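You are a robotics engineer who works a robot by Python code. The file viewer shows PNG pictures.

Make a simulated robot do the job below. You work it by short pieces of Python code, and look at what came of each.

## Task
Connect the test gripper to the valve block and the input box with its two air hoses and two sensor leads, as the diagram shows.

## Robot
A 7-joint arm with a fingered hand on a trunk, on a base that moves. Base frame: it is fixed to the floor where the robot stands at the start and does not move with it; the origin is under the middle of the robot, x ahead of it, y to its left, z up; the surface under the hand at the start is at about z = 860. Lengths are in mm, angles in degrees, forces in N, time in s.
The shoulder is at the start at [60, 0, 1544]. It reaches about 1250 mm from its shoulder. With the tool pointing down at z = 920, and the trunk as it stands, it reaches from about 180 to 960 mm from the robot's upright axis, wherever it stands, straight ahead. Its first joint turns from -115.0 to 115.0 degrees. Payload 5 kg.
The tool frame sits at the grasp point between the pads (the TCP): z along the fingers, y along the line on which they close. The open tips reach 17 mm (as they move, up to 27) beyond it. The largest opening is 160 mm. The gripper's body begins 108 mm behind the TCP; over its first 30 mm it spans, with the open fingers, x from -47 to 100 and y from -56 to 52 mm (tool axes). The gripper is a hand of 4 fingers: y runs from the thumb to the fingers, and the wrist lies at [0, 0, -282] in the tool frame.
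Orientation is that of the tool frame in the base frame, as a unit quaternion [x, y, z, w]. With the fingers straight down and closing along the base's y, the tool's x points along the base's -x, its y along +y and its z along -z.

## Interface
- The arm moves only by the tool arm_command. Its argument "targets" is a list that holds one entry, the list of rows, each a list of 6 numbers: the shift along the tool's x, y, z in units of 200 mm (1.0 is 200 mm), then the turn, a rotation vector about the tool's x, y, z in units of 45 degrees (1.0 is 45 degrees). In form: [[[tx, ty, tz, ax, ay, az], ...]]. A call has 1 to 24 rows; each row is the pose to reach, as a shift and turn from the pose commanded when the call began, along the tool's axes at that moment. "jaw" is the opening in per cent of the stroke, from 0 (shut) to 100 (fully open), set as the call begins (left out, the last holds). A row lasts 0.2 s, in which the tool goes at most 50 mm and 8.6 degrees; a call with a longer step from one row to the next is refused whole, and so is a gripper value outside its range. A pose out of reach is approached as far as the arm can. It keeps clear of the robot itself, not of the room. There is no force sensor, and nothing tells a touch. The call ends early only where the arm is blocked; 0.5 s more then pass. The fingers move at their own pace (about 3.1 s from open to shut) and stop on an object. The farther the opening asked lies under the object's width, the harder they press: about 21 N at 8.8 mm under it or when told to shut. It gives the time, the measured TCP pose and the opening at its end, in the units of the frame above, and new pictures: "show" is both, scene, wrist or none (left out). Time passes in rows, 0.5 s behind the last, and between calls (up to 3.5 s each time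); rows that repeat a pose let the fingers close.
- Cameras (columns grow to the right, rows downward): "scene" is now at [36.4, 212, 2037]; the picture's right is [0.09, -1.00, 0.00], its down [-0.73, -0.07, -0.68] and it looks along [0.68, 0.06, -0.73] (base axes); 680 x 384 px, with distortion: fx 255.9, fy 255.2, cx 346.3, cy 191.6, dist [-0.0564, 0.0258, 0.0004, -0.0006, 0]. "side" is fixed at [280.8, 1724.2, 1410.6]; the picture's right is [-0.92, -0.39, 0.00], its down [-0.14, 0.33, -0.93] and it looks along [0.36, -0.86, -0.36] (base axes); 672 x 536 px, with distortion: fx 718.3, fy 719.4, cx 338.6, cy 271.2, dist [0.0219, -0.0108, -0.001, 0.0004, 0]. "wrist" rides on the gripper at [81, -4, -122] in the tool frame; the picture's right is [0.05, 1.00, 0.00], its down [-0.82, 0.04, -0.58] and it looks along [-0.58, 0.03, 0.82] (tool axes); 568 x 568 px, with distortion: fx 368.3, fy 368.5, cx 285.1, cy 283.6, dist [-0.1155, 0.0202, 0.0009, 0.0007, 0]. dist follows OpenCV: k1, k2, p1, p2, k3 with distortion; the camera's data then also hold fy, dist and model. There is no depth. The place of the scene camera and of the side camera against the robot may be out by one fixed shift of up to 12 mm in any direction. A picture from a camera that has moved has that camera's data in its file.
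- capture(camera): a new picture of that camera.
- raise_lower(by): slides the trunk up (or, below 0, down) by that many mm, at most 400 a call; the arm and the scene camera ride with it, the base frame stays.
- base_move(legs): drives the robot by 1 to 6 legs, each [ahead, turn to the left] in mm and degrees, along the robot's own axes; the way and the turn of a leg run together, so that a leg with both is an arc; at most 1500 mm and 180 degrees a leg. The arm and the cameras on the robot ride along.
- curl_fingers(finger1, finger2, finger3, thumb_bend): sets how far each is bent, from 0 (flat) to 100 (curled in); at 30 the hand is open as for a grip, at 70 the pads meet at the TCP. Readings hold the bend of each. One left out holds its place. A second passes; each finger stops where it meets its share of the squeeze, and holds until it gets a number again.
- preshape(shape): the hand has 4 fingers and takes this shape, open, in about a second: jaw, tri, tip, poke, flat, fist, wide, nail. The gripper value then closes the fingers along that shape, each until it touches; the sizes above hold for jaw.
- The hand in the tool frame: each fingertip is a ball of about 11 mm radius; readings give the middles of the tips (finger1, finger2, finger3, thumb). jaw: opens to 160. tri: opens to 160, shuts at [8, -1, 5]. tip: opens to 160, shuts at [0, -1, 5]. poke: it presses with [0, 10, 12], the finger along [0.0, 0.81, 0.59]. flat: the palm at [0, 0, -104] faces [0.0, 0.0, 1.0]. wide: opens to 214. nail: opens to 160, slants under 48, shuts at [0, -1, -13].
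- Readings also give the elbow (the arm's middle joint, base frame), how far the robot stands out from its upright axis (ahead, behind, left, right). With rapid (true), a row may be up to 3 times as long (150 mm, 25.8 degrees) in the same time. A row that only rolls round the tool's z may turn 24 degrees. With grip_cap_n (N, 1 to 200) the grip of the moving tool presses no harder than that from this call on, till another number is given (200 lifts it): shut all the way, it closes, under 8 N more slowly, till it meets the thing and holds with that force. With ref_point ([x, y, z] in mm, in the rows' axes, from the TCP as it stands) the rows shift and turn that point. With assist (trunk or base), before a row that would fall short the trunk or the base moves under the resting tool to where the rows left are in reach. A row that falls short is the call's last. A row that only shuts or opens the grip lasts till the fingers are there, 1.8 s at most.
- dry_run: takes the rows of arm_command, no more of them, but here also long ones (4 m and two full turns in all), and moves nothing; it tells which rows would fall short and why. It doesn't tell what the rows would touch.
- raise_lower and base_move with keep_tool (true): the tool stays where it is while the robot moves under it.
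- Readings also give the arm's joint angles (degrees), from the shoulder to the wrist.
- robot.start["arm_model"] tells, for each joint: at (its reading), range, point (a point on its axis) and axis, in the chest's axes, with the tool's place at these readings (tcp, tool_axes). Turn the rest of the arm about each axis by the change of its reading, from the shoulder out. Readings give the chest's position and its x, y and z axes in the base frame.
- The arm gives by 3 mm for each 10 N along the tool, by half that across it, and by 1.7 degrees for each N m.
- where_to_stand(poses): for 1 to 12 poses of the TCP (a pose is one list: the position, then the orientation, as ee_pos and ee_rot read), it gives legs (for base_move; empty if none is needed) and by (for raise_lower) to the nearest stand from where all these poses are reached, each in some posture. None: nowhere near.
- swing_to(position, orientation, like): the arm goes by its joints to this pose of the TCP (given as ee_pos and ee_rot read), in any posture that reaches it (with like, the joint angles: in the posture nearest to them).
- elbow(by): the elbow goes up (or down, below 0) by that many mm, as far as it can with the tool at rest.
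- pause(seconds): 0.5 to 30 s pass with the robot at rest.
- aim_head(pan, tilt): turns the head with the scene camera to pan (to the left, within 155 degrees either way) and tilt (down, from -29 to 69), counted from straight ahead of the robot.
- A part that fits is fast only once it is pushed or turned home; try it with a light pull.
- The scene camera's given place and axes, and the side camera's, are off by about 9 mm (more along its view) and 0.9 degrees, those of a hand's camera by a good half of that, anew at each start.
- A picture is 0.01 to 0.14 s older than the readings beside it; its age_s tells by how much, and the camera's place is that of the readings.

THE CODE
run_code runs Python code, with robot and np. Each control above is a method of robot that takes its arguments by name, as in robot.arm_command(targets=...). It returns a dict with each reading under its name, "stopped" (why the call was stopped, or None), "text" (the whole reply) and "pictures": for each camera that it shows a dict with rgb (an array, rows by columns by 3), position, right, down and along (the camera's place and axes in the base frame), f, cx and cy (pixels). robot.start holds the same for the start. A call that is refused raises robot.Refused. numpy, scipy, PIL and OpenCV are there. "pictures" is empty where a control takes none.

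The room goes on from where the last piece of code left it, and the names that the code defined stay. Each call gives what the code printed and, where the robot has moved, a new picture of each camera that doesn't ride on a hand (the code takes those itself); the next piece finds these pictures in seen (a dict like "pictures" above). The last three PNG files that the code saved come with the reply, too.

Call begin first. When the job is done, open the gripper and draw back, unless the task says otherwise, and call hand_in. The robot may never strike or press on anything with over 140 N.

Request:
begin()

```text
The code runs in /workdir/runs/start0.
time: 0.0
ee_pos: [583.3, -174.0, 1153.8]
ee_rot: [0.0, 1.0, 0.0, -0.001]
width: 160.1
shape: jaw
bend: [30.0, 30.0, 30.0, 30.0]
fingertips: [[29.5, 89.9, 7.1], [0.1, 90.2, 7.0], [-29.5, 89.9, 6.5], [-0.5, -91.6, 4.4]]
joint angles: [27.2, 45.7, 10.4, 118.9, -25.4, 17.5, -85.5]
elbow: [407.3, -171.4, 1859.2]
trunk travel left (down, up): [-899.0, 91.0]
robot x, y, heading: [-1.8, 0.5, -0.0]
stands out: [639.0, 310.0, 350.0, 350.0]
chest position: [-0.5, 0.2, 1543.8]
chest axes: [[1.0, 0.0, -0.0001], [0.0, 1.0, 0.0], [0.0001, 0.0, 1.0]]
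head pan, tilt: [5.2, 47.0]
at 0 s; pictures: scene, side
```

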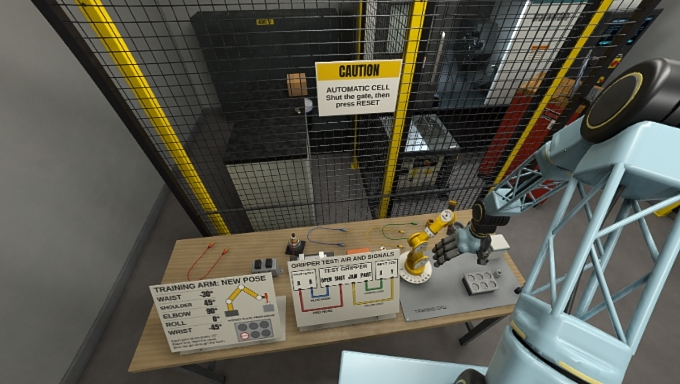

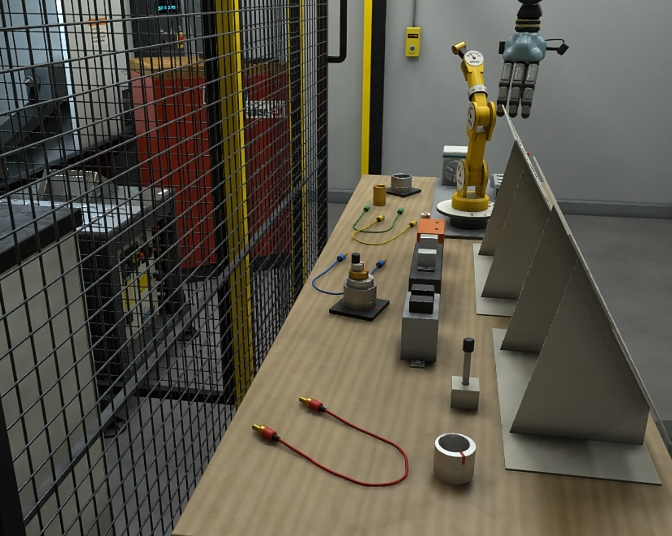

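```python
import numpy as np, cv2, json, os
from PIL import Image
print(robot.start.keys())
for k,v in robot.start.items():
    if k!='pictures': print(k, v)
for k,p in robot.start['pictures'].items():
    print(k,{a:b for a,b in p.items() if a!='rgb'})
def save(img,name,scale=1,crop=None):
    a=img
    if crop is not None:
        x0,y0,x1,y1=crop
        a=a[y0:y1,x0:x1]
    if scale!=1:
        a=cv2.resize(a,None,fx=scale,fy=scale,interpolation=cv2.INTER_CUBIC)
    Image.fromarray(a).save(name)
save(robot.start['pictures']['scene']['rgb'],'a.png',4,(130,190,530,384))
save(robot.start['pictures']['side']['rgb'],'b.png',3,(230,130,580,520))
r=robot.capture(camera='wrist')
print(r.keys())
save(r['pictures']['wrist']['rgb'],'c.png',2)
print({a:b for a,b in r['pictures']['wrist'].items() if a!='rgb'})
```

```text
dict_keys(['stopped', 'text', 'time', 'ee_pos', 'ee_rot', 'width', 'shape', 'bend', 'fingertips', 'joint angles', 'elbow', 'trunk travel left (down, up)', 'robot x, y, heading', 'stands out', 'chest position', 'chest axes', 'head pan, tilt', 'pictures', 'arm_model'])
stopped None
text time: 0.0
ee_pos: [583.3, -174.0, 1153.8]
ee_rot: [0.0, 1.0, 0.0, -0.001]
width: 160.1
shape: jaw
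bend: [30.0, 30.0, 30.0, 30.0]
fingertips: [[29.5, 89.9, 7.1], [0.1, 90.2, 7.0], [-29.5, 89.9, 6.5], [-0.5, -91.6, 4.4]]
joint angles: [27.2, 45.7, 10.4, 118.9, -25.4, 17.5, -85.5]
elbow: [407.3, -171.4, 1859.2]
trunk travel left (down, up): [-899.0, 91.0]
robot x, y, heading: [-1.8, 0.5, -0.0]
stands out: [639.0, 310.0, 350.0, 350.0]
chest position: [-0.5, 0.2, 1543.8]
chest axes: [[1.0, 0.0, -0.0001], [0.0, 1.0, 0.0], [0.0001, 0.0, 1.0]]
head pan, tilt: [5.2, 47.0]
time 0.0
ee_pos [583.3, -174.0, 1153.8]
ee_rot [0.0, 1.0, 0.0, -0.001]
width 160.1
shape jaw
bend [30.0, 30.0, 30.0, 30.0]
fingertips [[29.5, 89.9, 7.1], [0.1, 90.2, 7.0], [-29.5, 89.9, 6.5], [-0.5, -91.6, 4.4]]
joint angles [27.2, 45.7, 10.4, 118.9, -25.4, 17.5, -85.5]
elbow [407.3, -171.4, 1859.2]
trunk travel left (down, up) [-899.0, 91.0]
robot x, y, heading [-1.8, 0.5, -0.0]
stands out [639.0, 310.0, 350.0, 350.0]
chest position [-0.5, 0.2, 1543.8]
chest axes [[1.0, 0.0, -0.0001], [0.0, 1.0, 0.0], [0.0001, 0.0, 1.0]]
head pan, tilt [5.2, 47.0]
arm_model {'at': [27.2, 45.68, 10.41, 118.93, -25.45, 17.47, -85.49], 'range': [[-112.0, 112.0], [-18.0, 155.0], [-147.0, 147.0], [2.0, 147.0], [-164.0, 164.0], [-115.0, 115.0], [-172.0, 172.0]], 'point': [[59.9, 0.0, -99.9], [59.9, 0.0, 0.1], [155.2, -49.0, 104.7], [407.5, -169.9, 318.5], [490.2, -181.9, 189.5], [584.0, -174.4, -109.3], [584.1, -174.4, -179.3]], 'axis': [[0.0001, 0.0, -1.0], [0.4571, 0.8894, 0.0], [0.6363, -0.3271, 0.6987], [0.3373, 0.9325, 0.1293], [0.2995, 0.024, -0.9538], [-0.0789, 0.9969, 0.0003], [0.0002, 0.0003, -1.0]], 'slides': [False, False, False, False, False, False, False], 'tcp': [584.1, -174.3, -391.1], 'tool_axes': [[-1.0, -0.0002, -0.0002], [-0.0002, 1.0, 0.0003], [0.0002, 0.0003, -1.0]]}
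scene {'position': array([  36.4,  212. , 2037. ]), 'right': array([ 0.0912, -0.9958,  0.    ]), 'down': array([-0.7283, -0.0667, -0.682 ]), 'along': array([ 0.6792,  0.0622, -0.7314]), 'f': 255.9, 'cx': 346.3, 'cy': 191.6, 'fy': 255.2, 'dist': array([-0.0564,  0.0258,  0.0004, -0.0006,  0.    ]), 'model': 'radial', 'age_s': 0.115}
wrist {'position': array([ 502.4, -178.7, 1274.4]), 'right': array([-5.070e-02,  9.988e-01,  4.000e-04]), 'down': array([0.8158, 0.0412, 0.5768]), 'along': array([ 0.5761,  0.0296, -0.8168]), 'f': 368.3, 'cx': 285.1, 'cy': 283.6, 'fy': 368.5, 'dist': array([-0.1155,  0.0202,  0.0009,  0.0007,  0.    ]), 'model': 'radial', 'age_s': 0.114}
side {'position': array([ 280.8, 1724.2, 1410.6]), 'right': array([-0.9217, -0.3878,  0.    ]), 'down': array([-0.138 ,  0.328 , -0.9345]), 'along': array([ 0.3624, -0.8614, -0.3559]), 'f': 718.3, 'cx': 338.6, 'cy': 271.2, 'fy': 719.4, 'dist': array([ 0.0219, -0.0108, -0.001 ,  0.0004,  0.    ]), 'model': 'radial', 'age_s': 0.111}
dict_keys(['stopped', 'text', 'taken', 'pictures'])
{'position': array([ 502.4, -178.7, 1274.4]), 'right': array([-5.070e-02,  9.988e-01,  4.000e-04]), 'down': array([0.8158, 0.0412, 0.5768]), 'along': array([ 0.5761,  0.0296, -0.8168]), 'f': 368.3, 'cx': 285.1, 'cy': 283.6, 'fy': 368.5, 'dist': array([-0.1155,  0.0202,  0.0009,  0.0007,  0.    ]), 'model': 'radial', 'age_s': 0.114}
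at 0 s; pictures: a.png, b.png, c.png
```

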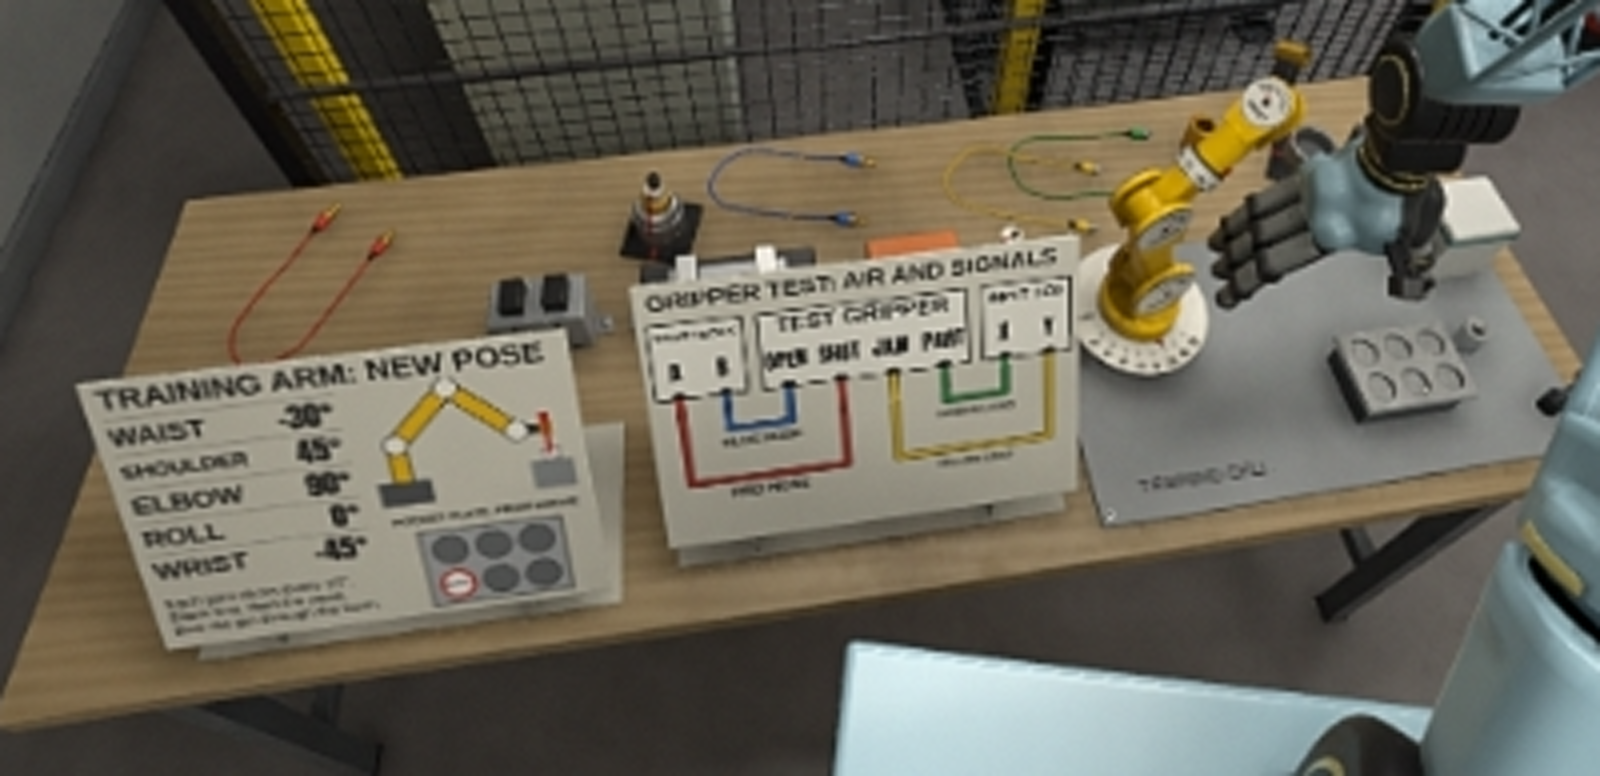

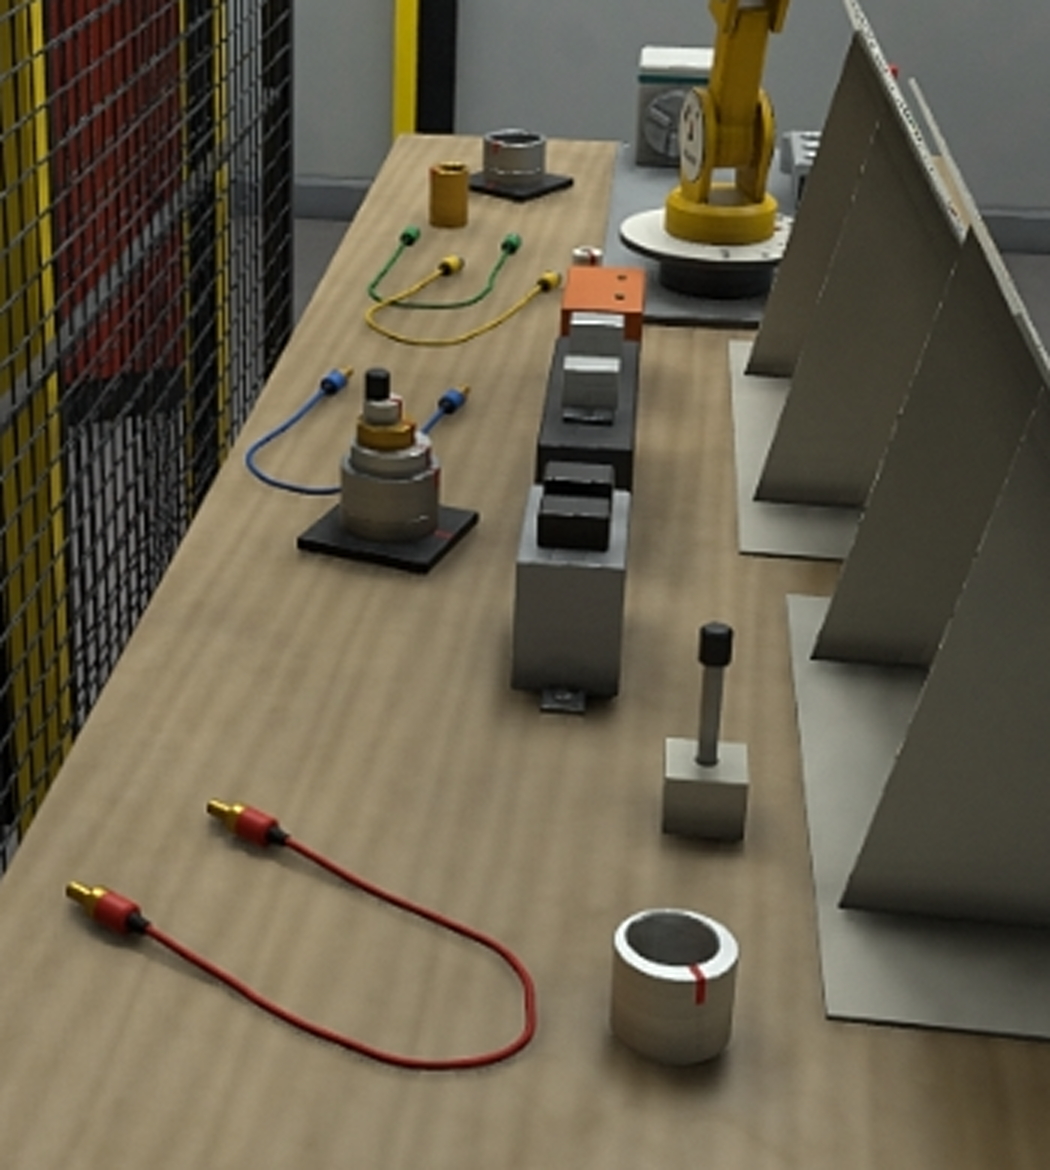

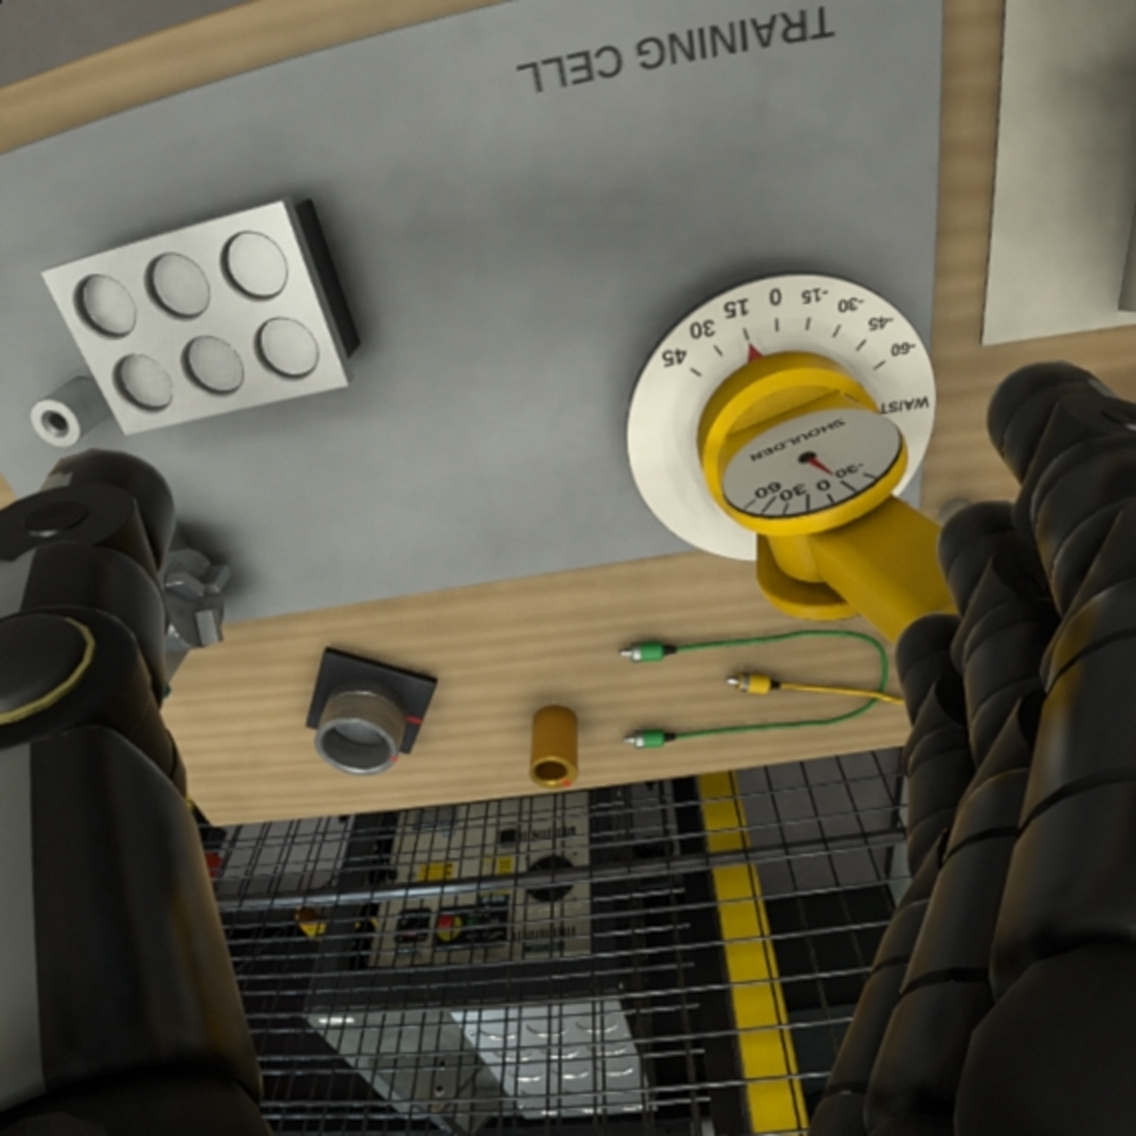

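```python
from scipy.spatial.transform import Rotation as Rot
np.set_printoptions(precision=1,suppress=True,linewidth=160)
def Kd(p):
    return np.array([[p['f'],0,p['cx']],[0,p.get('fy',p['f']),p['cy']],[0,0,1.]]), np.array(p['dist'],float)
def camR(p):
    M=np.array([p['right'],p['down'],p['along']],float).T
    u,s,vt=np.linalg.svd(M); return u@vt
def ray(p,uv):
    K,d=Kd(p)
    n=cv2.undistortPointsIter(np.array(uv,float).reshape(-1,1,2),K,d,None,None,(cv2.TERM_CRITERIA_COUNT|cv2.TERM_CRITERIA_EPS,50,1e-9)).reshape(2)
    v=camR(p)@np.array([n[0],n[1],1.]); return np.array(p['position'],float), v/np.linalg.norm(v)
def onz(p,uv,z):
    o,v=ray(p,uv); return o+v*(z-o[2])/v[2]
def proj(p,P):
    K,d=Kd(p); P=np.array(P,float).reshape(-1,3)
    c=(P-np.array(p['position']))@camR(p)
    uv,_=cv2.projectPoints(c,np.zeros(3),np.zeros(3),K,d); return uv.reshape(-1,2)
def tri(obs):
    A=np.zeros((3,3));b=np.zeros(3)
    rs=[ray(p,uv) for p,uv in obs]
    for o,v in rs:
        M=np.eye(3)-np.outer(v,v);A+=M;b+=M@o
    X=np.linalg.solve(A,b)
    return X,[round(float(np.linalg.norm(np.cross(X-o,v))),1) for o,v in rs]
S=robot.start['pictures']['scene'];D=robot.start['pictures']['side'];W=robot.start['pictures']['wrist']
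def sa(x,y): return (130+(x+.5)/4-.5,190+(y+.5)/4-.5)
def sb(x,y): return (230+(x+.5)/3-.5,130+(y+.5)/3-.5)
for n,a,b in [('red1',(325,220),(115,910)),('red2',(380,245),(255,825)),('blue1',(852,160),(333,381)),('blue2',(845,218),(452,401)),('yel1',(1085,168),(450,265)),('yel2',(1078,226),(548,282)),('green1',(1137,133),(409,236)),('stacktop',(654,180),(378,372)),('arm top',(1292,50),(690,-250))]:
    print(n,*tri([(S,sa(*a)),(D,sb(*b))]))
for n,a in [('tableFL',(187,200)),('tableNL',(0,715)),('tableNR',(1550,475)),('tableFR',(1370,78)),('sign2 base',(680,565)),('sign2 base r',(1065,510)),('sign1 base',(200,657)),('sign1 base r',(623,600)),('sign1 base back',(623,425))]:
    print(n,onz(S,sa(*a),860))
for n,b in [('sign1 back l',(828,1015)),('sign1 back r',(788,597)),('sign2 back l',(740,552)),('sign2 back r',(728,342)),('valve',(513,688)),('valve',(618,695)),('table far',(0,880)),('table far',(400,135))]:
    print(n,onz(D,sb(*b),860))
print('sign2 top r',tri([(S,sa(1078,237)),(D,(503,108))]))
print('sign2 top l',tri([(S,sa(632,287)),(D,(528,160))]))
```

```text
red1 [684.  998.6 860.1] [5.8, 5.8]
red2 [655.7 908.8 859.9] [6.3, 6.3]
blue1 [859.9 308.6 854.9] [13.1, 13.1]
blue2 [765.6 308.1 853.3] [11.9, 11.9]
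yel1 [880.3 -16.  852.6] [15.9, 15.9]
yel2 [785.3  -2.1 852.9] [15.4, 15.4]
green1 [949.1 -94.3 850.8] [16.0, 16.0]
stacktop [733.3 544.5 957.9] [10.7, 10.7]
arm top [ 727.9 -143.4 1286.8] [9.8, 9.8]
tableFL [ 688.3 1200.7  860. ]
tableNL [ 114.6 1064.6  860. ]
tableNR [ 483.3 -518.5  860. ]
tableFR [1055.1 -451.2  860. ]
sign2 base [310.8 434.3 860. ]
sign2 base r [403.2  28.7 860. ]
sign1 base [178.1 897.3 860. ]
sign1 base r [272. 486. 860.]
sign1 base back [450.5 530.6 860. ]
sign1 back l [380.7 947.7 860. ]
sign1 back r [478.2 550.  860. ]
sign2 back l [518.8 496.7 860. ]
sign2 back r [618.3  97.3 860. ]
valve [592.4 722.6 860. ]
valve [537.7 708.2 860. ]
table far [751.8 993.9 860. ]
table far [1115.7 -469.1  860. ]
sign2 top r (array([ 570.7,   55.7, 1170.2]), [9.9, 9.9])
sign2 top l (array([ 464.5,  473.2, 1153.9]), [10.5, 10.5])
at 0 s; pictures: none, as the robot has not moved
```

```python
ST={'r':robot.start}
LOG=[]
def upd(r):
    if 'ee_pos' in r: ST['r']=r
    if r.get('stopped'): print('STOPPED:',r['stopped'])
    return r
def pose():
    r=ST['r']; return np.array(r['ee_pos'],float), Rot.from_quat(r['ee_rot']).as_matrix()
def info():
    r=ST['r']
    print('t',r['time'],'pos',r['ee_pos'],'rot',r['ee_rot'],'w',r['width'],'J',r['joint angles'],'elbow',r['elbow'],'base',r['robot x, y, heading'],'trunk',r['trunk travel left (down, up)'])
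def Rz(a): return Rot.from_euler('z',a,degrees=True).as_matrix()
def Rax(v,a): v=np.array(v,float); return Rot.from_rotvec(v/np.linalg.norm(v)*np.radians(a)).as_matrix()
R0=np.array([[-1,0,0],[0,1,0],[0,0,-1.]])
def path(p0,Ra,p1,Rb,step=45,ang=8):
    rv=Rot.from_matrix(Rb@Ra.T).as_rotvec()
    n=int(max(1,np.ceil(np.linalg.norm(p1-p0)/step),np.ceil(np.degrees(np.linalg.norm(rv))/ang)))
    return [(p0+(p1-p0)*k/n, Rot.from_rotvec(rv*k/n).as_matrix()@Ra) for k in range(1,n+1)]
def torows(p0,Ra,pts):
    return [list(map(float,np.r_[Ra.T@(p-p0)/200, np.degrees(Rot.from_matrix(Ra.T@R).as_rotvec())/45])) for p,R in pts]
CMD={'p':None,'R':None}
def cmdpose():
    if CMD['p'] is None: return pose()
    return CMD['p'].copy(),CMD['R'].copy()
def resync(): CMD['p']=None;CMD['R']=None
def send(pts,**kw):
    r=None
    while pts:
        p0,Ra=cmdpose()
        ch=[]
        for q in pts[:24]:
            if np.degrees(np.linalg.norm(Rot.from_matrix(Ra.T@q[1]).as_rotvec()))>170: break
            ch.append(q)
        pts=pts[len(ch):]
        r=upd(robot.arm_command(targets=[torows(p0,Ra,ch)],**kw))
        CMD['p'],CMD['R']=ch[-1][0].copy(),ch[-1][1].copy()
        p,R=pose()
        e=np.linalg.norm(p-CMD['p'])
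        if r['stopped'] or e>12:
            print('off by',p-CMD['p']); print(r['text']); resync(); return r
    return r
def goto(p1=None,R1=None,step=45,ang=8,hold=0,**kw):
    p0,Ra=cmdpose()
    p1=p0 if p1 is None else np.array(p1,float); R1=Ra if R1 is None else R1
    pts=path(p0,Ra,p1,R1,step,ang); pts+= [pts[-1]]*hold
    return send(pts,**kw)
def dry(pts):
    p0,Ra=cmdpose()
    r=robot.dry_run(targets=[torows(p0,Ra,[(np.array(p,float),R) for p,R in pts])]); print(r['text']); return r
PICS={}
def cap(name,cam='wrist',scale=2,crop=None,fn=None):
    p=robot.capture(camera=cam)['pictures'][cam]
    p=dict(p); p['tcp']=pose(); p['cmd']=cmdpose(); p['state']={k:v for k,v in ST['r'].items() if k not in('pictures','text')}
    PICS[name]=p
    if scale: save(p['rgb'],fn or (name+'.png'),scale,crop)
    return p
goto([560,-174,1400]); info()
dry([([400,150,1400],Rz(13.5)@R0),([250,230,1300],Rz(13.5)@R0)])
dry([([600,150,1400],Rz(13.5)@R0),([700,330,1300],Rz(13.5)@R0)])
```

```text
t 1.7 pos [563.1, -173.6, 1400.5] rot [0.0, 1.0, -0.001, 0.002] w 160.1 J [41.1, 19.8, 25.6, 121.0, -12.8, 41.5, -97.3] elbow [227.6, -117.5, 2001.5] base [-1.8, 0.5, -0.0] trunk [-899.0, 91.0]
would fall short: row 2 (row 2: joint 4 at its end (1 is at the shoulder); short by 137.0 mm and 0.0 degrees; the last pose is in reach with the trunk moved by -200.0 mm; with assist the robot looks for a place from which the rows are in reach)
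fingertips at the last pose, as now bent (base frame): [[200.0, 310.0, 1292.0], [229.0, 317.0, 1292.0], [259.0, 324.0, 1292.0], [272.0, 140.0, 1294.0]]
every row is in reach
fingertips at the last pose, as now bent (base frame): [[650.0, 410.0, 1293.0], [679.0, 417.0, 1293.0], [709.0, 424.0, 1293.0], [722.0, 240.0, 1295.0]]
at 2 s; pictures: scene, side
```

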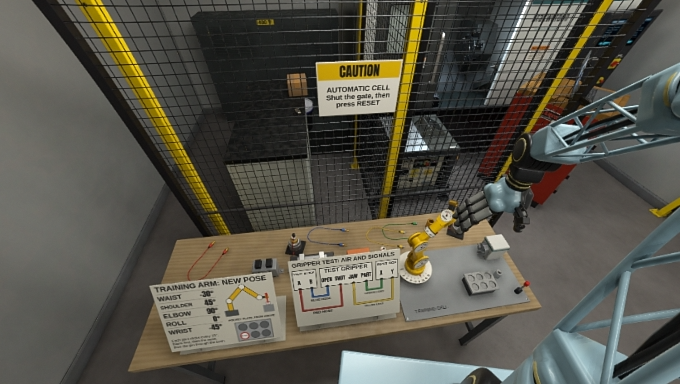

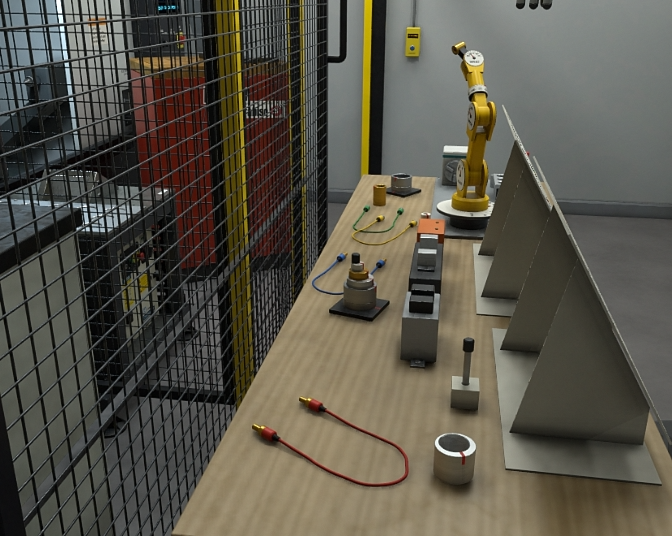

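```python
RT=Rz(13.5)@R0
goto([480,100,1400],RT)
goto([400,230,1300],RT); info()
p=cap('diag',scale=0)
save(p['rgb'][::-1,::-1].copy(),'a.png',2)
```

```text
t 5.6 pos [401.2, 230.4, 1300.1] rot [-0.117, 0.993, 0.001, 0.002] w 160.1 J [-8.8, 22.1, 28.0, 140.0, -27.8, 22.3, -42.6] elbow [277.1, 54.8, 1991.3] base [-1.8, 0.5, -0.0] trunk [-899.0, 91.0]
at 6 s; pictures: scene, side, a.png
```

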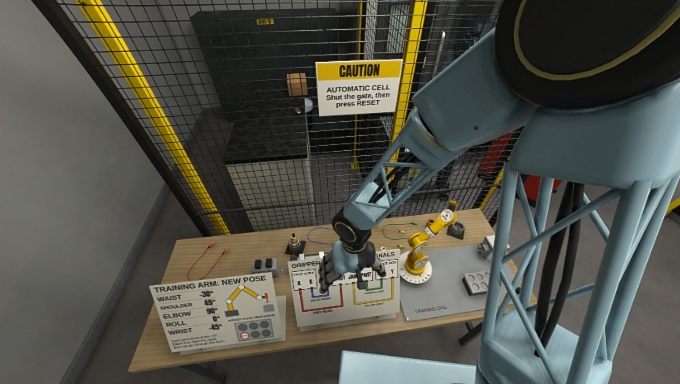

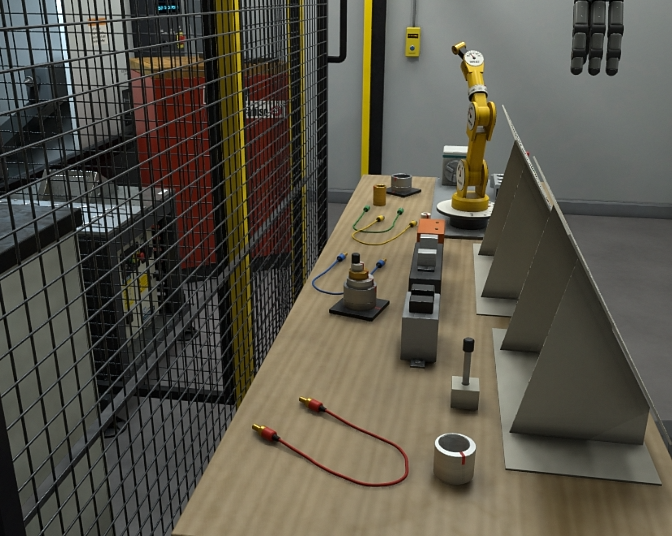

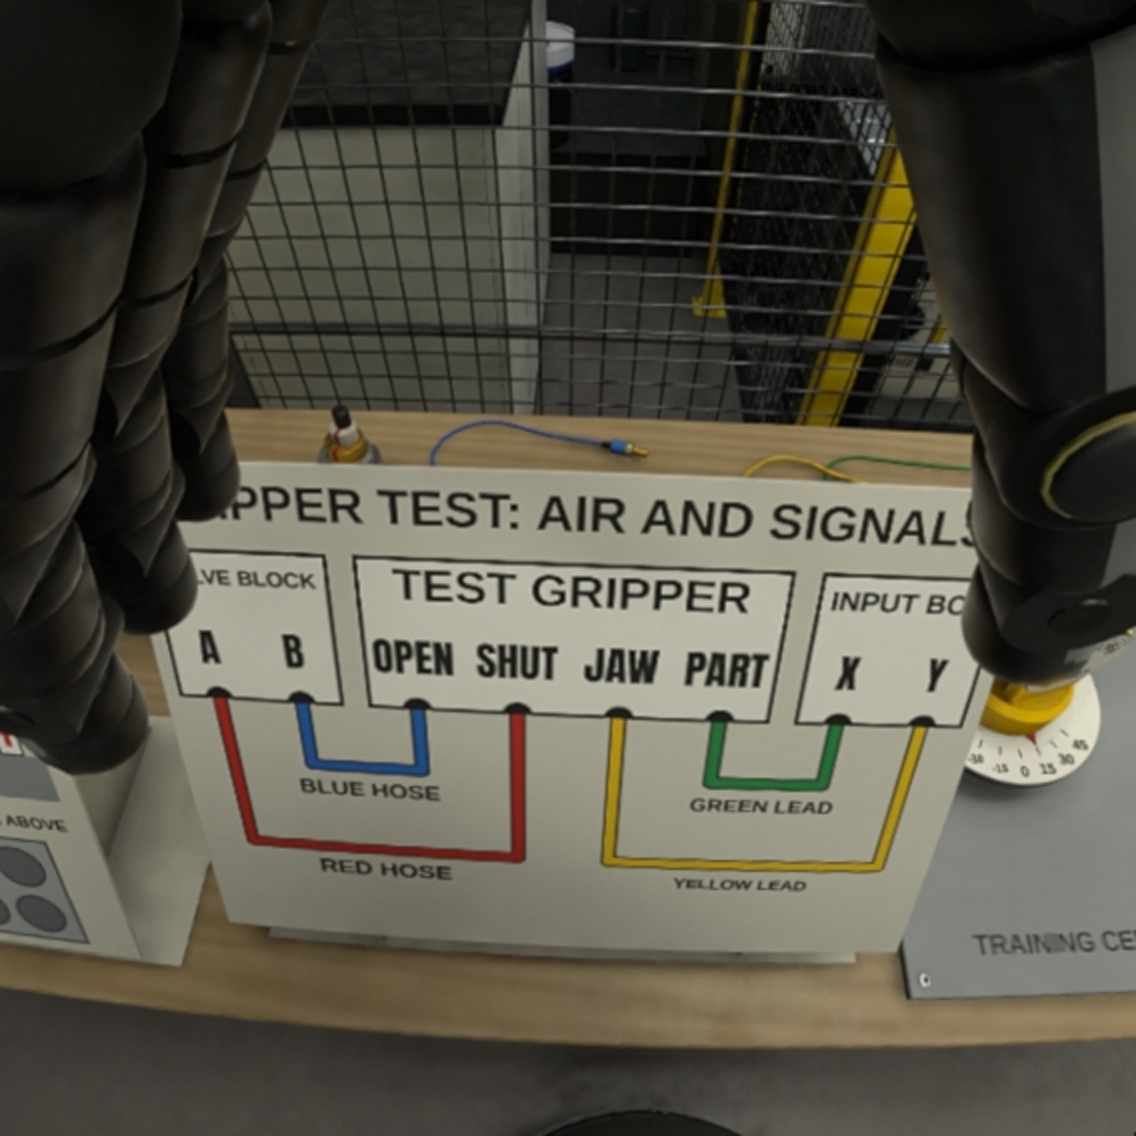

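```python
goto([620,300,1300],RT); info()
p=cap('top1',scale=0)
save(p['rgb'][::-1,::-1].copy(),'a.png',2)
```

```text
t 7.4 pos [618.6, 301.1, 1298.5] rot [-0.117, 0.993, 0.001, 0.002] w 160.1 J [-6.9, 38.7, 27.8, 107.9, -27.1, 39.7, -52.8] elbow [396.2, 59.3, 1909.0] base [-1.9, 0.5, -0.0] trunk [-899.0, 91.0]
at 7 s; pictures: scene, side, a.png
```

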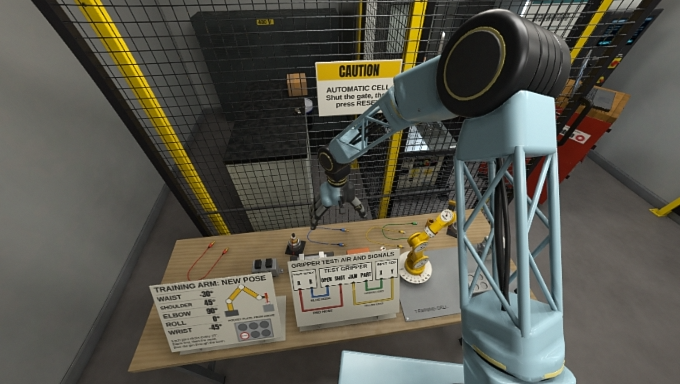

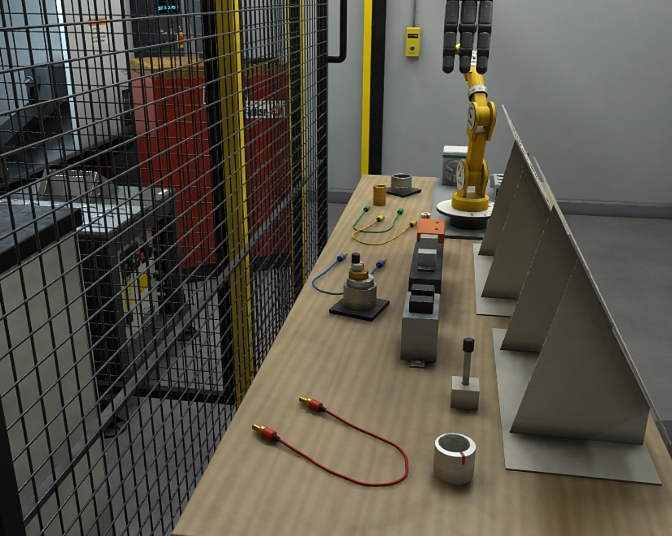

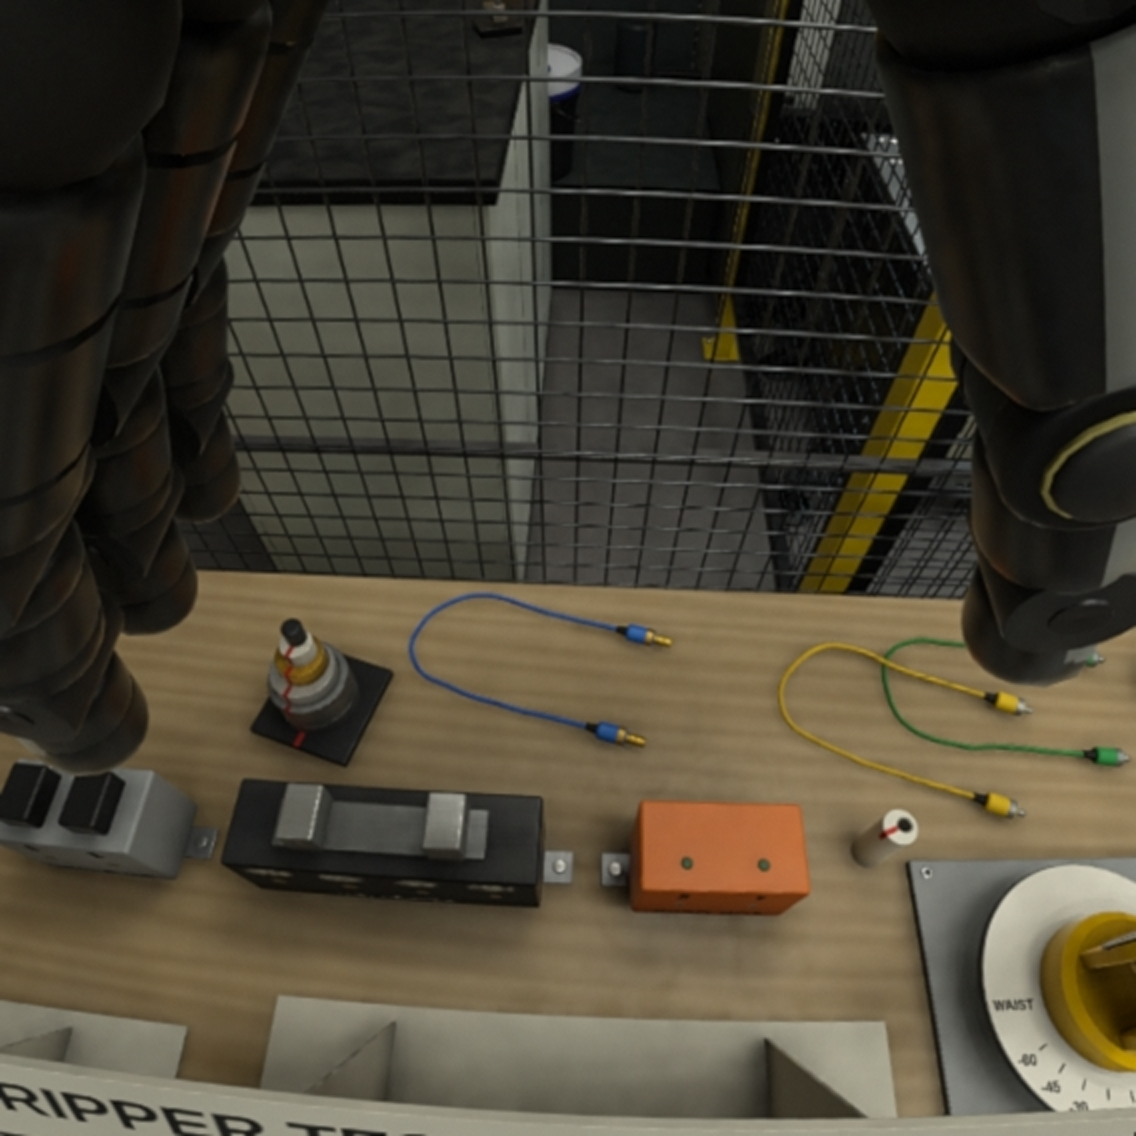

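```python
p=PICS['top1']
im=p['rgb'][::-1,::-1].copy()
save(im,'a.png',4,(0,360,420,480))
def wf(x,y,s=2,x0=0,y0=0): return (567-(x0+(x+.5)/s-.5),567-(y0+(y+.5)/s-.5))
for n,a in [('far edge l',(200,571)),('far edge r',(960,599)),('blue1',(636,634)),('blue2',(607,732)),('yel1',(1007,702)),('yel2',(998,803)),('green2',(1108,756)),('grip near r',(540,905)),('grip near l',(262,890)),('inp near l',(633,911)),('inp near r',(778,915)),('sign base l',(278,997)),('sign base r',(885,1022)),('valve near r',(175,878)),('stack c',(345,762)),('stack l',(252,728)),('stack r',(392,672))]:
    print(n,onz(p,wf(*a),860))
print('grip top near l', tri([(p,wf(222,862)),(D,sb(633,448))]))
print('grip top far l', tri([(p,wf(243,780)),(D,sb(537,445))]))
print('stack top',tri([(p,wf(292,628)),(D,sb(378,372))]))
print('blue1',tri([(p,wf(636,634)),(D,sb(333,381))]))
print('blue2',tri([(p,wf(607,732)),(D,sb(452,401))]))
print('inp top',tri([(p,wf(642,892)),(D,sb(645,310))]))
print('inp top',tri([(p,wf(808,894)),(D,sb(645,268))]))
```

```text
far edge l [821.8 727.6 860. ]
far edge r [996.5  24.5 860. ]
blue1 [874.4 311.3 860. ]
blue2 [777.7 312.3 860. ]
yel1 [897.1 -16.2 860. ]
yel2 [802.2  -5.8 860. ]
green2 [ 868.2 -104.3  860. ]
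grip near r [633.9 324.1 860. ]
grip near l [581.1 523.1 860. ]
inp near l [648.7 258.7 860. ]
inp near r [673.8 156.7 860. ]
sign base l [519.5 478.1 860. ]
sign base r [621.5  73.2 860. ]
valve near r [566.8 591.4 860. ]
stack c [691.6 506.6 860. ]
stack l [694.4 594.7 860. ]
stack r [777.7 503.1 860. ]
grip top near l (array([582.9, 526.7, 930.5]), [0.3, 0.3])
grip top far l (array([638.5, 542. , 929.4]), [0.1, 0.1])
stack top (array([743.1, 546.4, 964.7]), [1.5, 1.5])
blue1 (array([871.3, 310.9, 863.1]), [1.1, 1.1])
blue2 (array([775.9, 312. , 861. ]), [1.3, 1.3])
inp top (array([647.3, 258.3, 930.9]), [0.5, 0.5])
inp top (array([674.6, 154.9, 930.8]), [0.1, 0.1])
at 7 s; pictures: a.png
```

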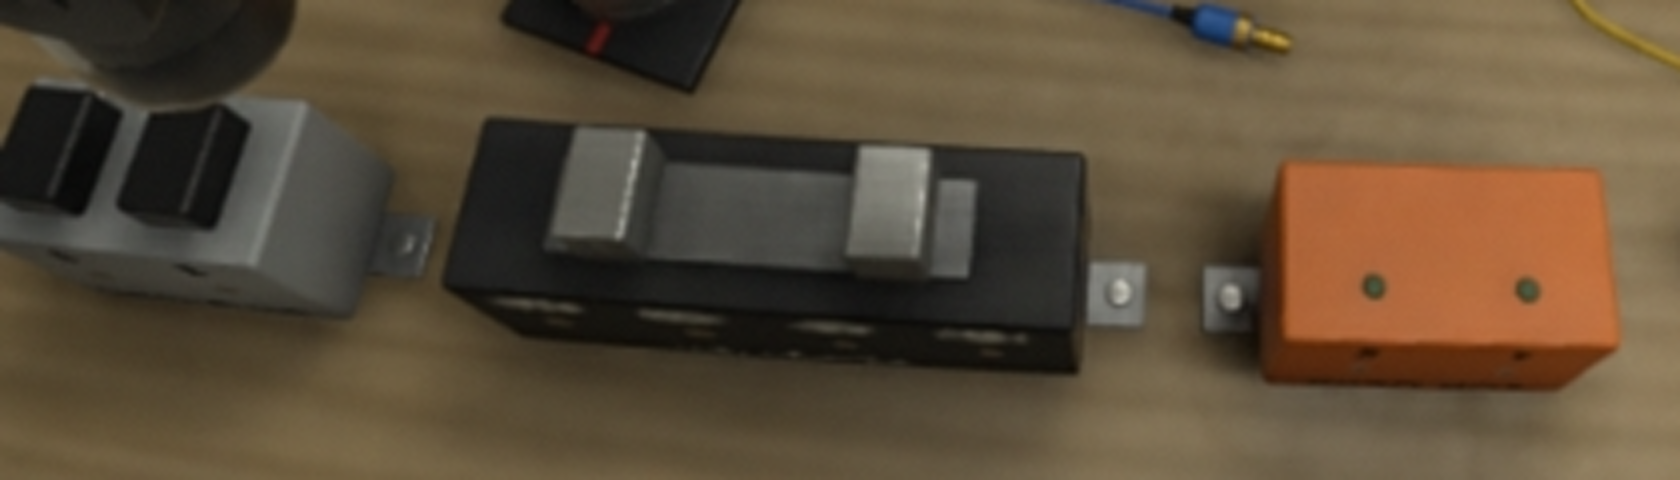

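```python
TH=14.0
V=np.array([np.cos(np.radians(TH)),np.sin(np.radians(TH)),0]);U=np.array([-V[1],V[0],0]);Z=np.array([0,0,1.])
def T(v,u,z): return V*v+U*u+Z*z
def toT(P): P=np.array(P,float); return np.array([P@V,P@U,P[2]])
RT=Rz(TH)@R0
goto(T(780,300,1300),RT)
goto(T(780,300,1120),RT); info()
p=cap('top2',scale=0); save(p['rgb'][::-1,::-1].copy(),'a.png',2)
r=upd(robot.preshape(shape='nail')); print(r['text'])
r=goto(jaw=15,hold=12); print(r['text'])
p=cap('nail',scale=0); save(p['rgb'][::-1,::-1].copy(),'b.png',2)
p=cap('s',cam='side',scale=4,crop=(300,0,540,240),fn='c.png')
```

```text
t 11.0 pos [686.1, 478.1, 1119.5] rot [-0.123, 0.992, 0.0, 0.003] w 160.1 J [-23.4, 65.4, 23.1, 78.4, -32.2, 42.4, -45.6] elbow [484.0, 203.1, 1714.8] base [-1.8, 0.5, -0.0] trunk [-899.0, 91.0]
time: 11.9
ee_pos: [686.2, 478.5, 1119.3]
ee_rot: [-0.123, 0.992, 0.0, 0.003]
width: 160.1
shape: nail
bend: [4.0, 30.0, 4.0, 26.0]
fingertips: [[29.4, 122.1, -13.0], [0.5, 89.9, 6.5], [-30.5, 121.4, -12.8], [-0.4, -92.3, 3.9]]
joint angles: [-23.4, 65.5, 23.1, 78.4, -32.2, 42.4, -45.7]
elbow: [486.7, 203.9, 1714.9]
trunk travel left (down, up): [-899.0, 91.0]
robot x, y, heading: [-1.8, 0.5, -0.0]
stands out: [750.0, 310.0, 621.0, 350.0]
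chest position: [0.1, 0.3, 1543.5]
chest axes: [[1.0, 0.0, -0.0001], [0.0, 1.0, -0.0003], [0.0001, 0.0003, 1.0]]
head pan, tilt: [5.2, 47.0]
time: 17.7
ee_pos: [684.8, 478.1, 1118.5]
ee_rot: [-0.123, 0.992, 0.0, 0.003]
width: 23.4
shape: nail
bend: [1.0, 70.0, 1.0, 55.0]
fingertips: [[30.1, 124.3, -15.0], [0.3, 21.4, -11.6], [-30.0, 125.4, -14.3], [0.4, -25.2, -13.2]]
joint angles: [-23.5, 65.5, 23.1, 78.5, -32.3, 42.4, -45.6]
elbow: [486.7, 203.9, 1714.9]
joints allow a turn about the tool's z of: [270.0, -140.0]
trunk travel left (down, up): [-899.0, 91.0]
robot x, y, heading: [-1.8, 0.5, -0.0]
stands out: [749.0, 310.0, 624.0, 350.0]
chest position: [0.1, 0.3, 1543.5]
chest axes: [[1.0, 0.0, -0.0001], [0.0, 1.0, -0.0003], [0.0001, 0.0003, 1.0]]
head pan, tilt: [5.2, 47.0]
at 18 s; pictures: scene, side, a.png, b.png, c.png
```

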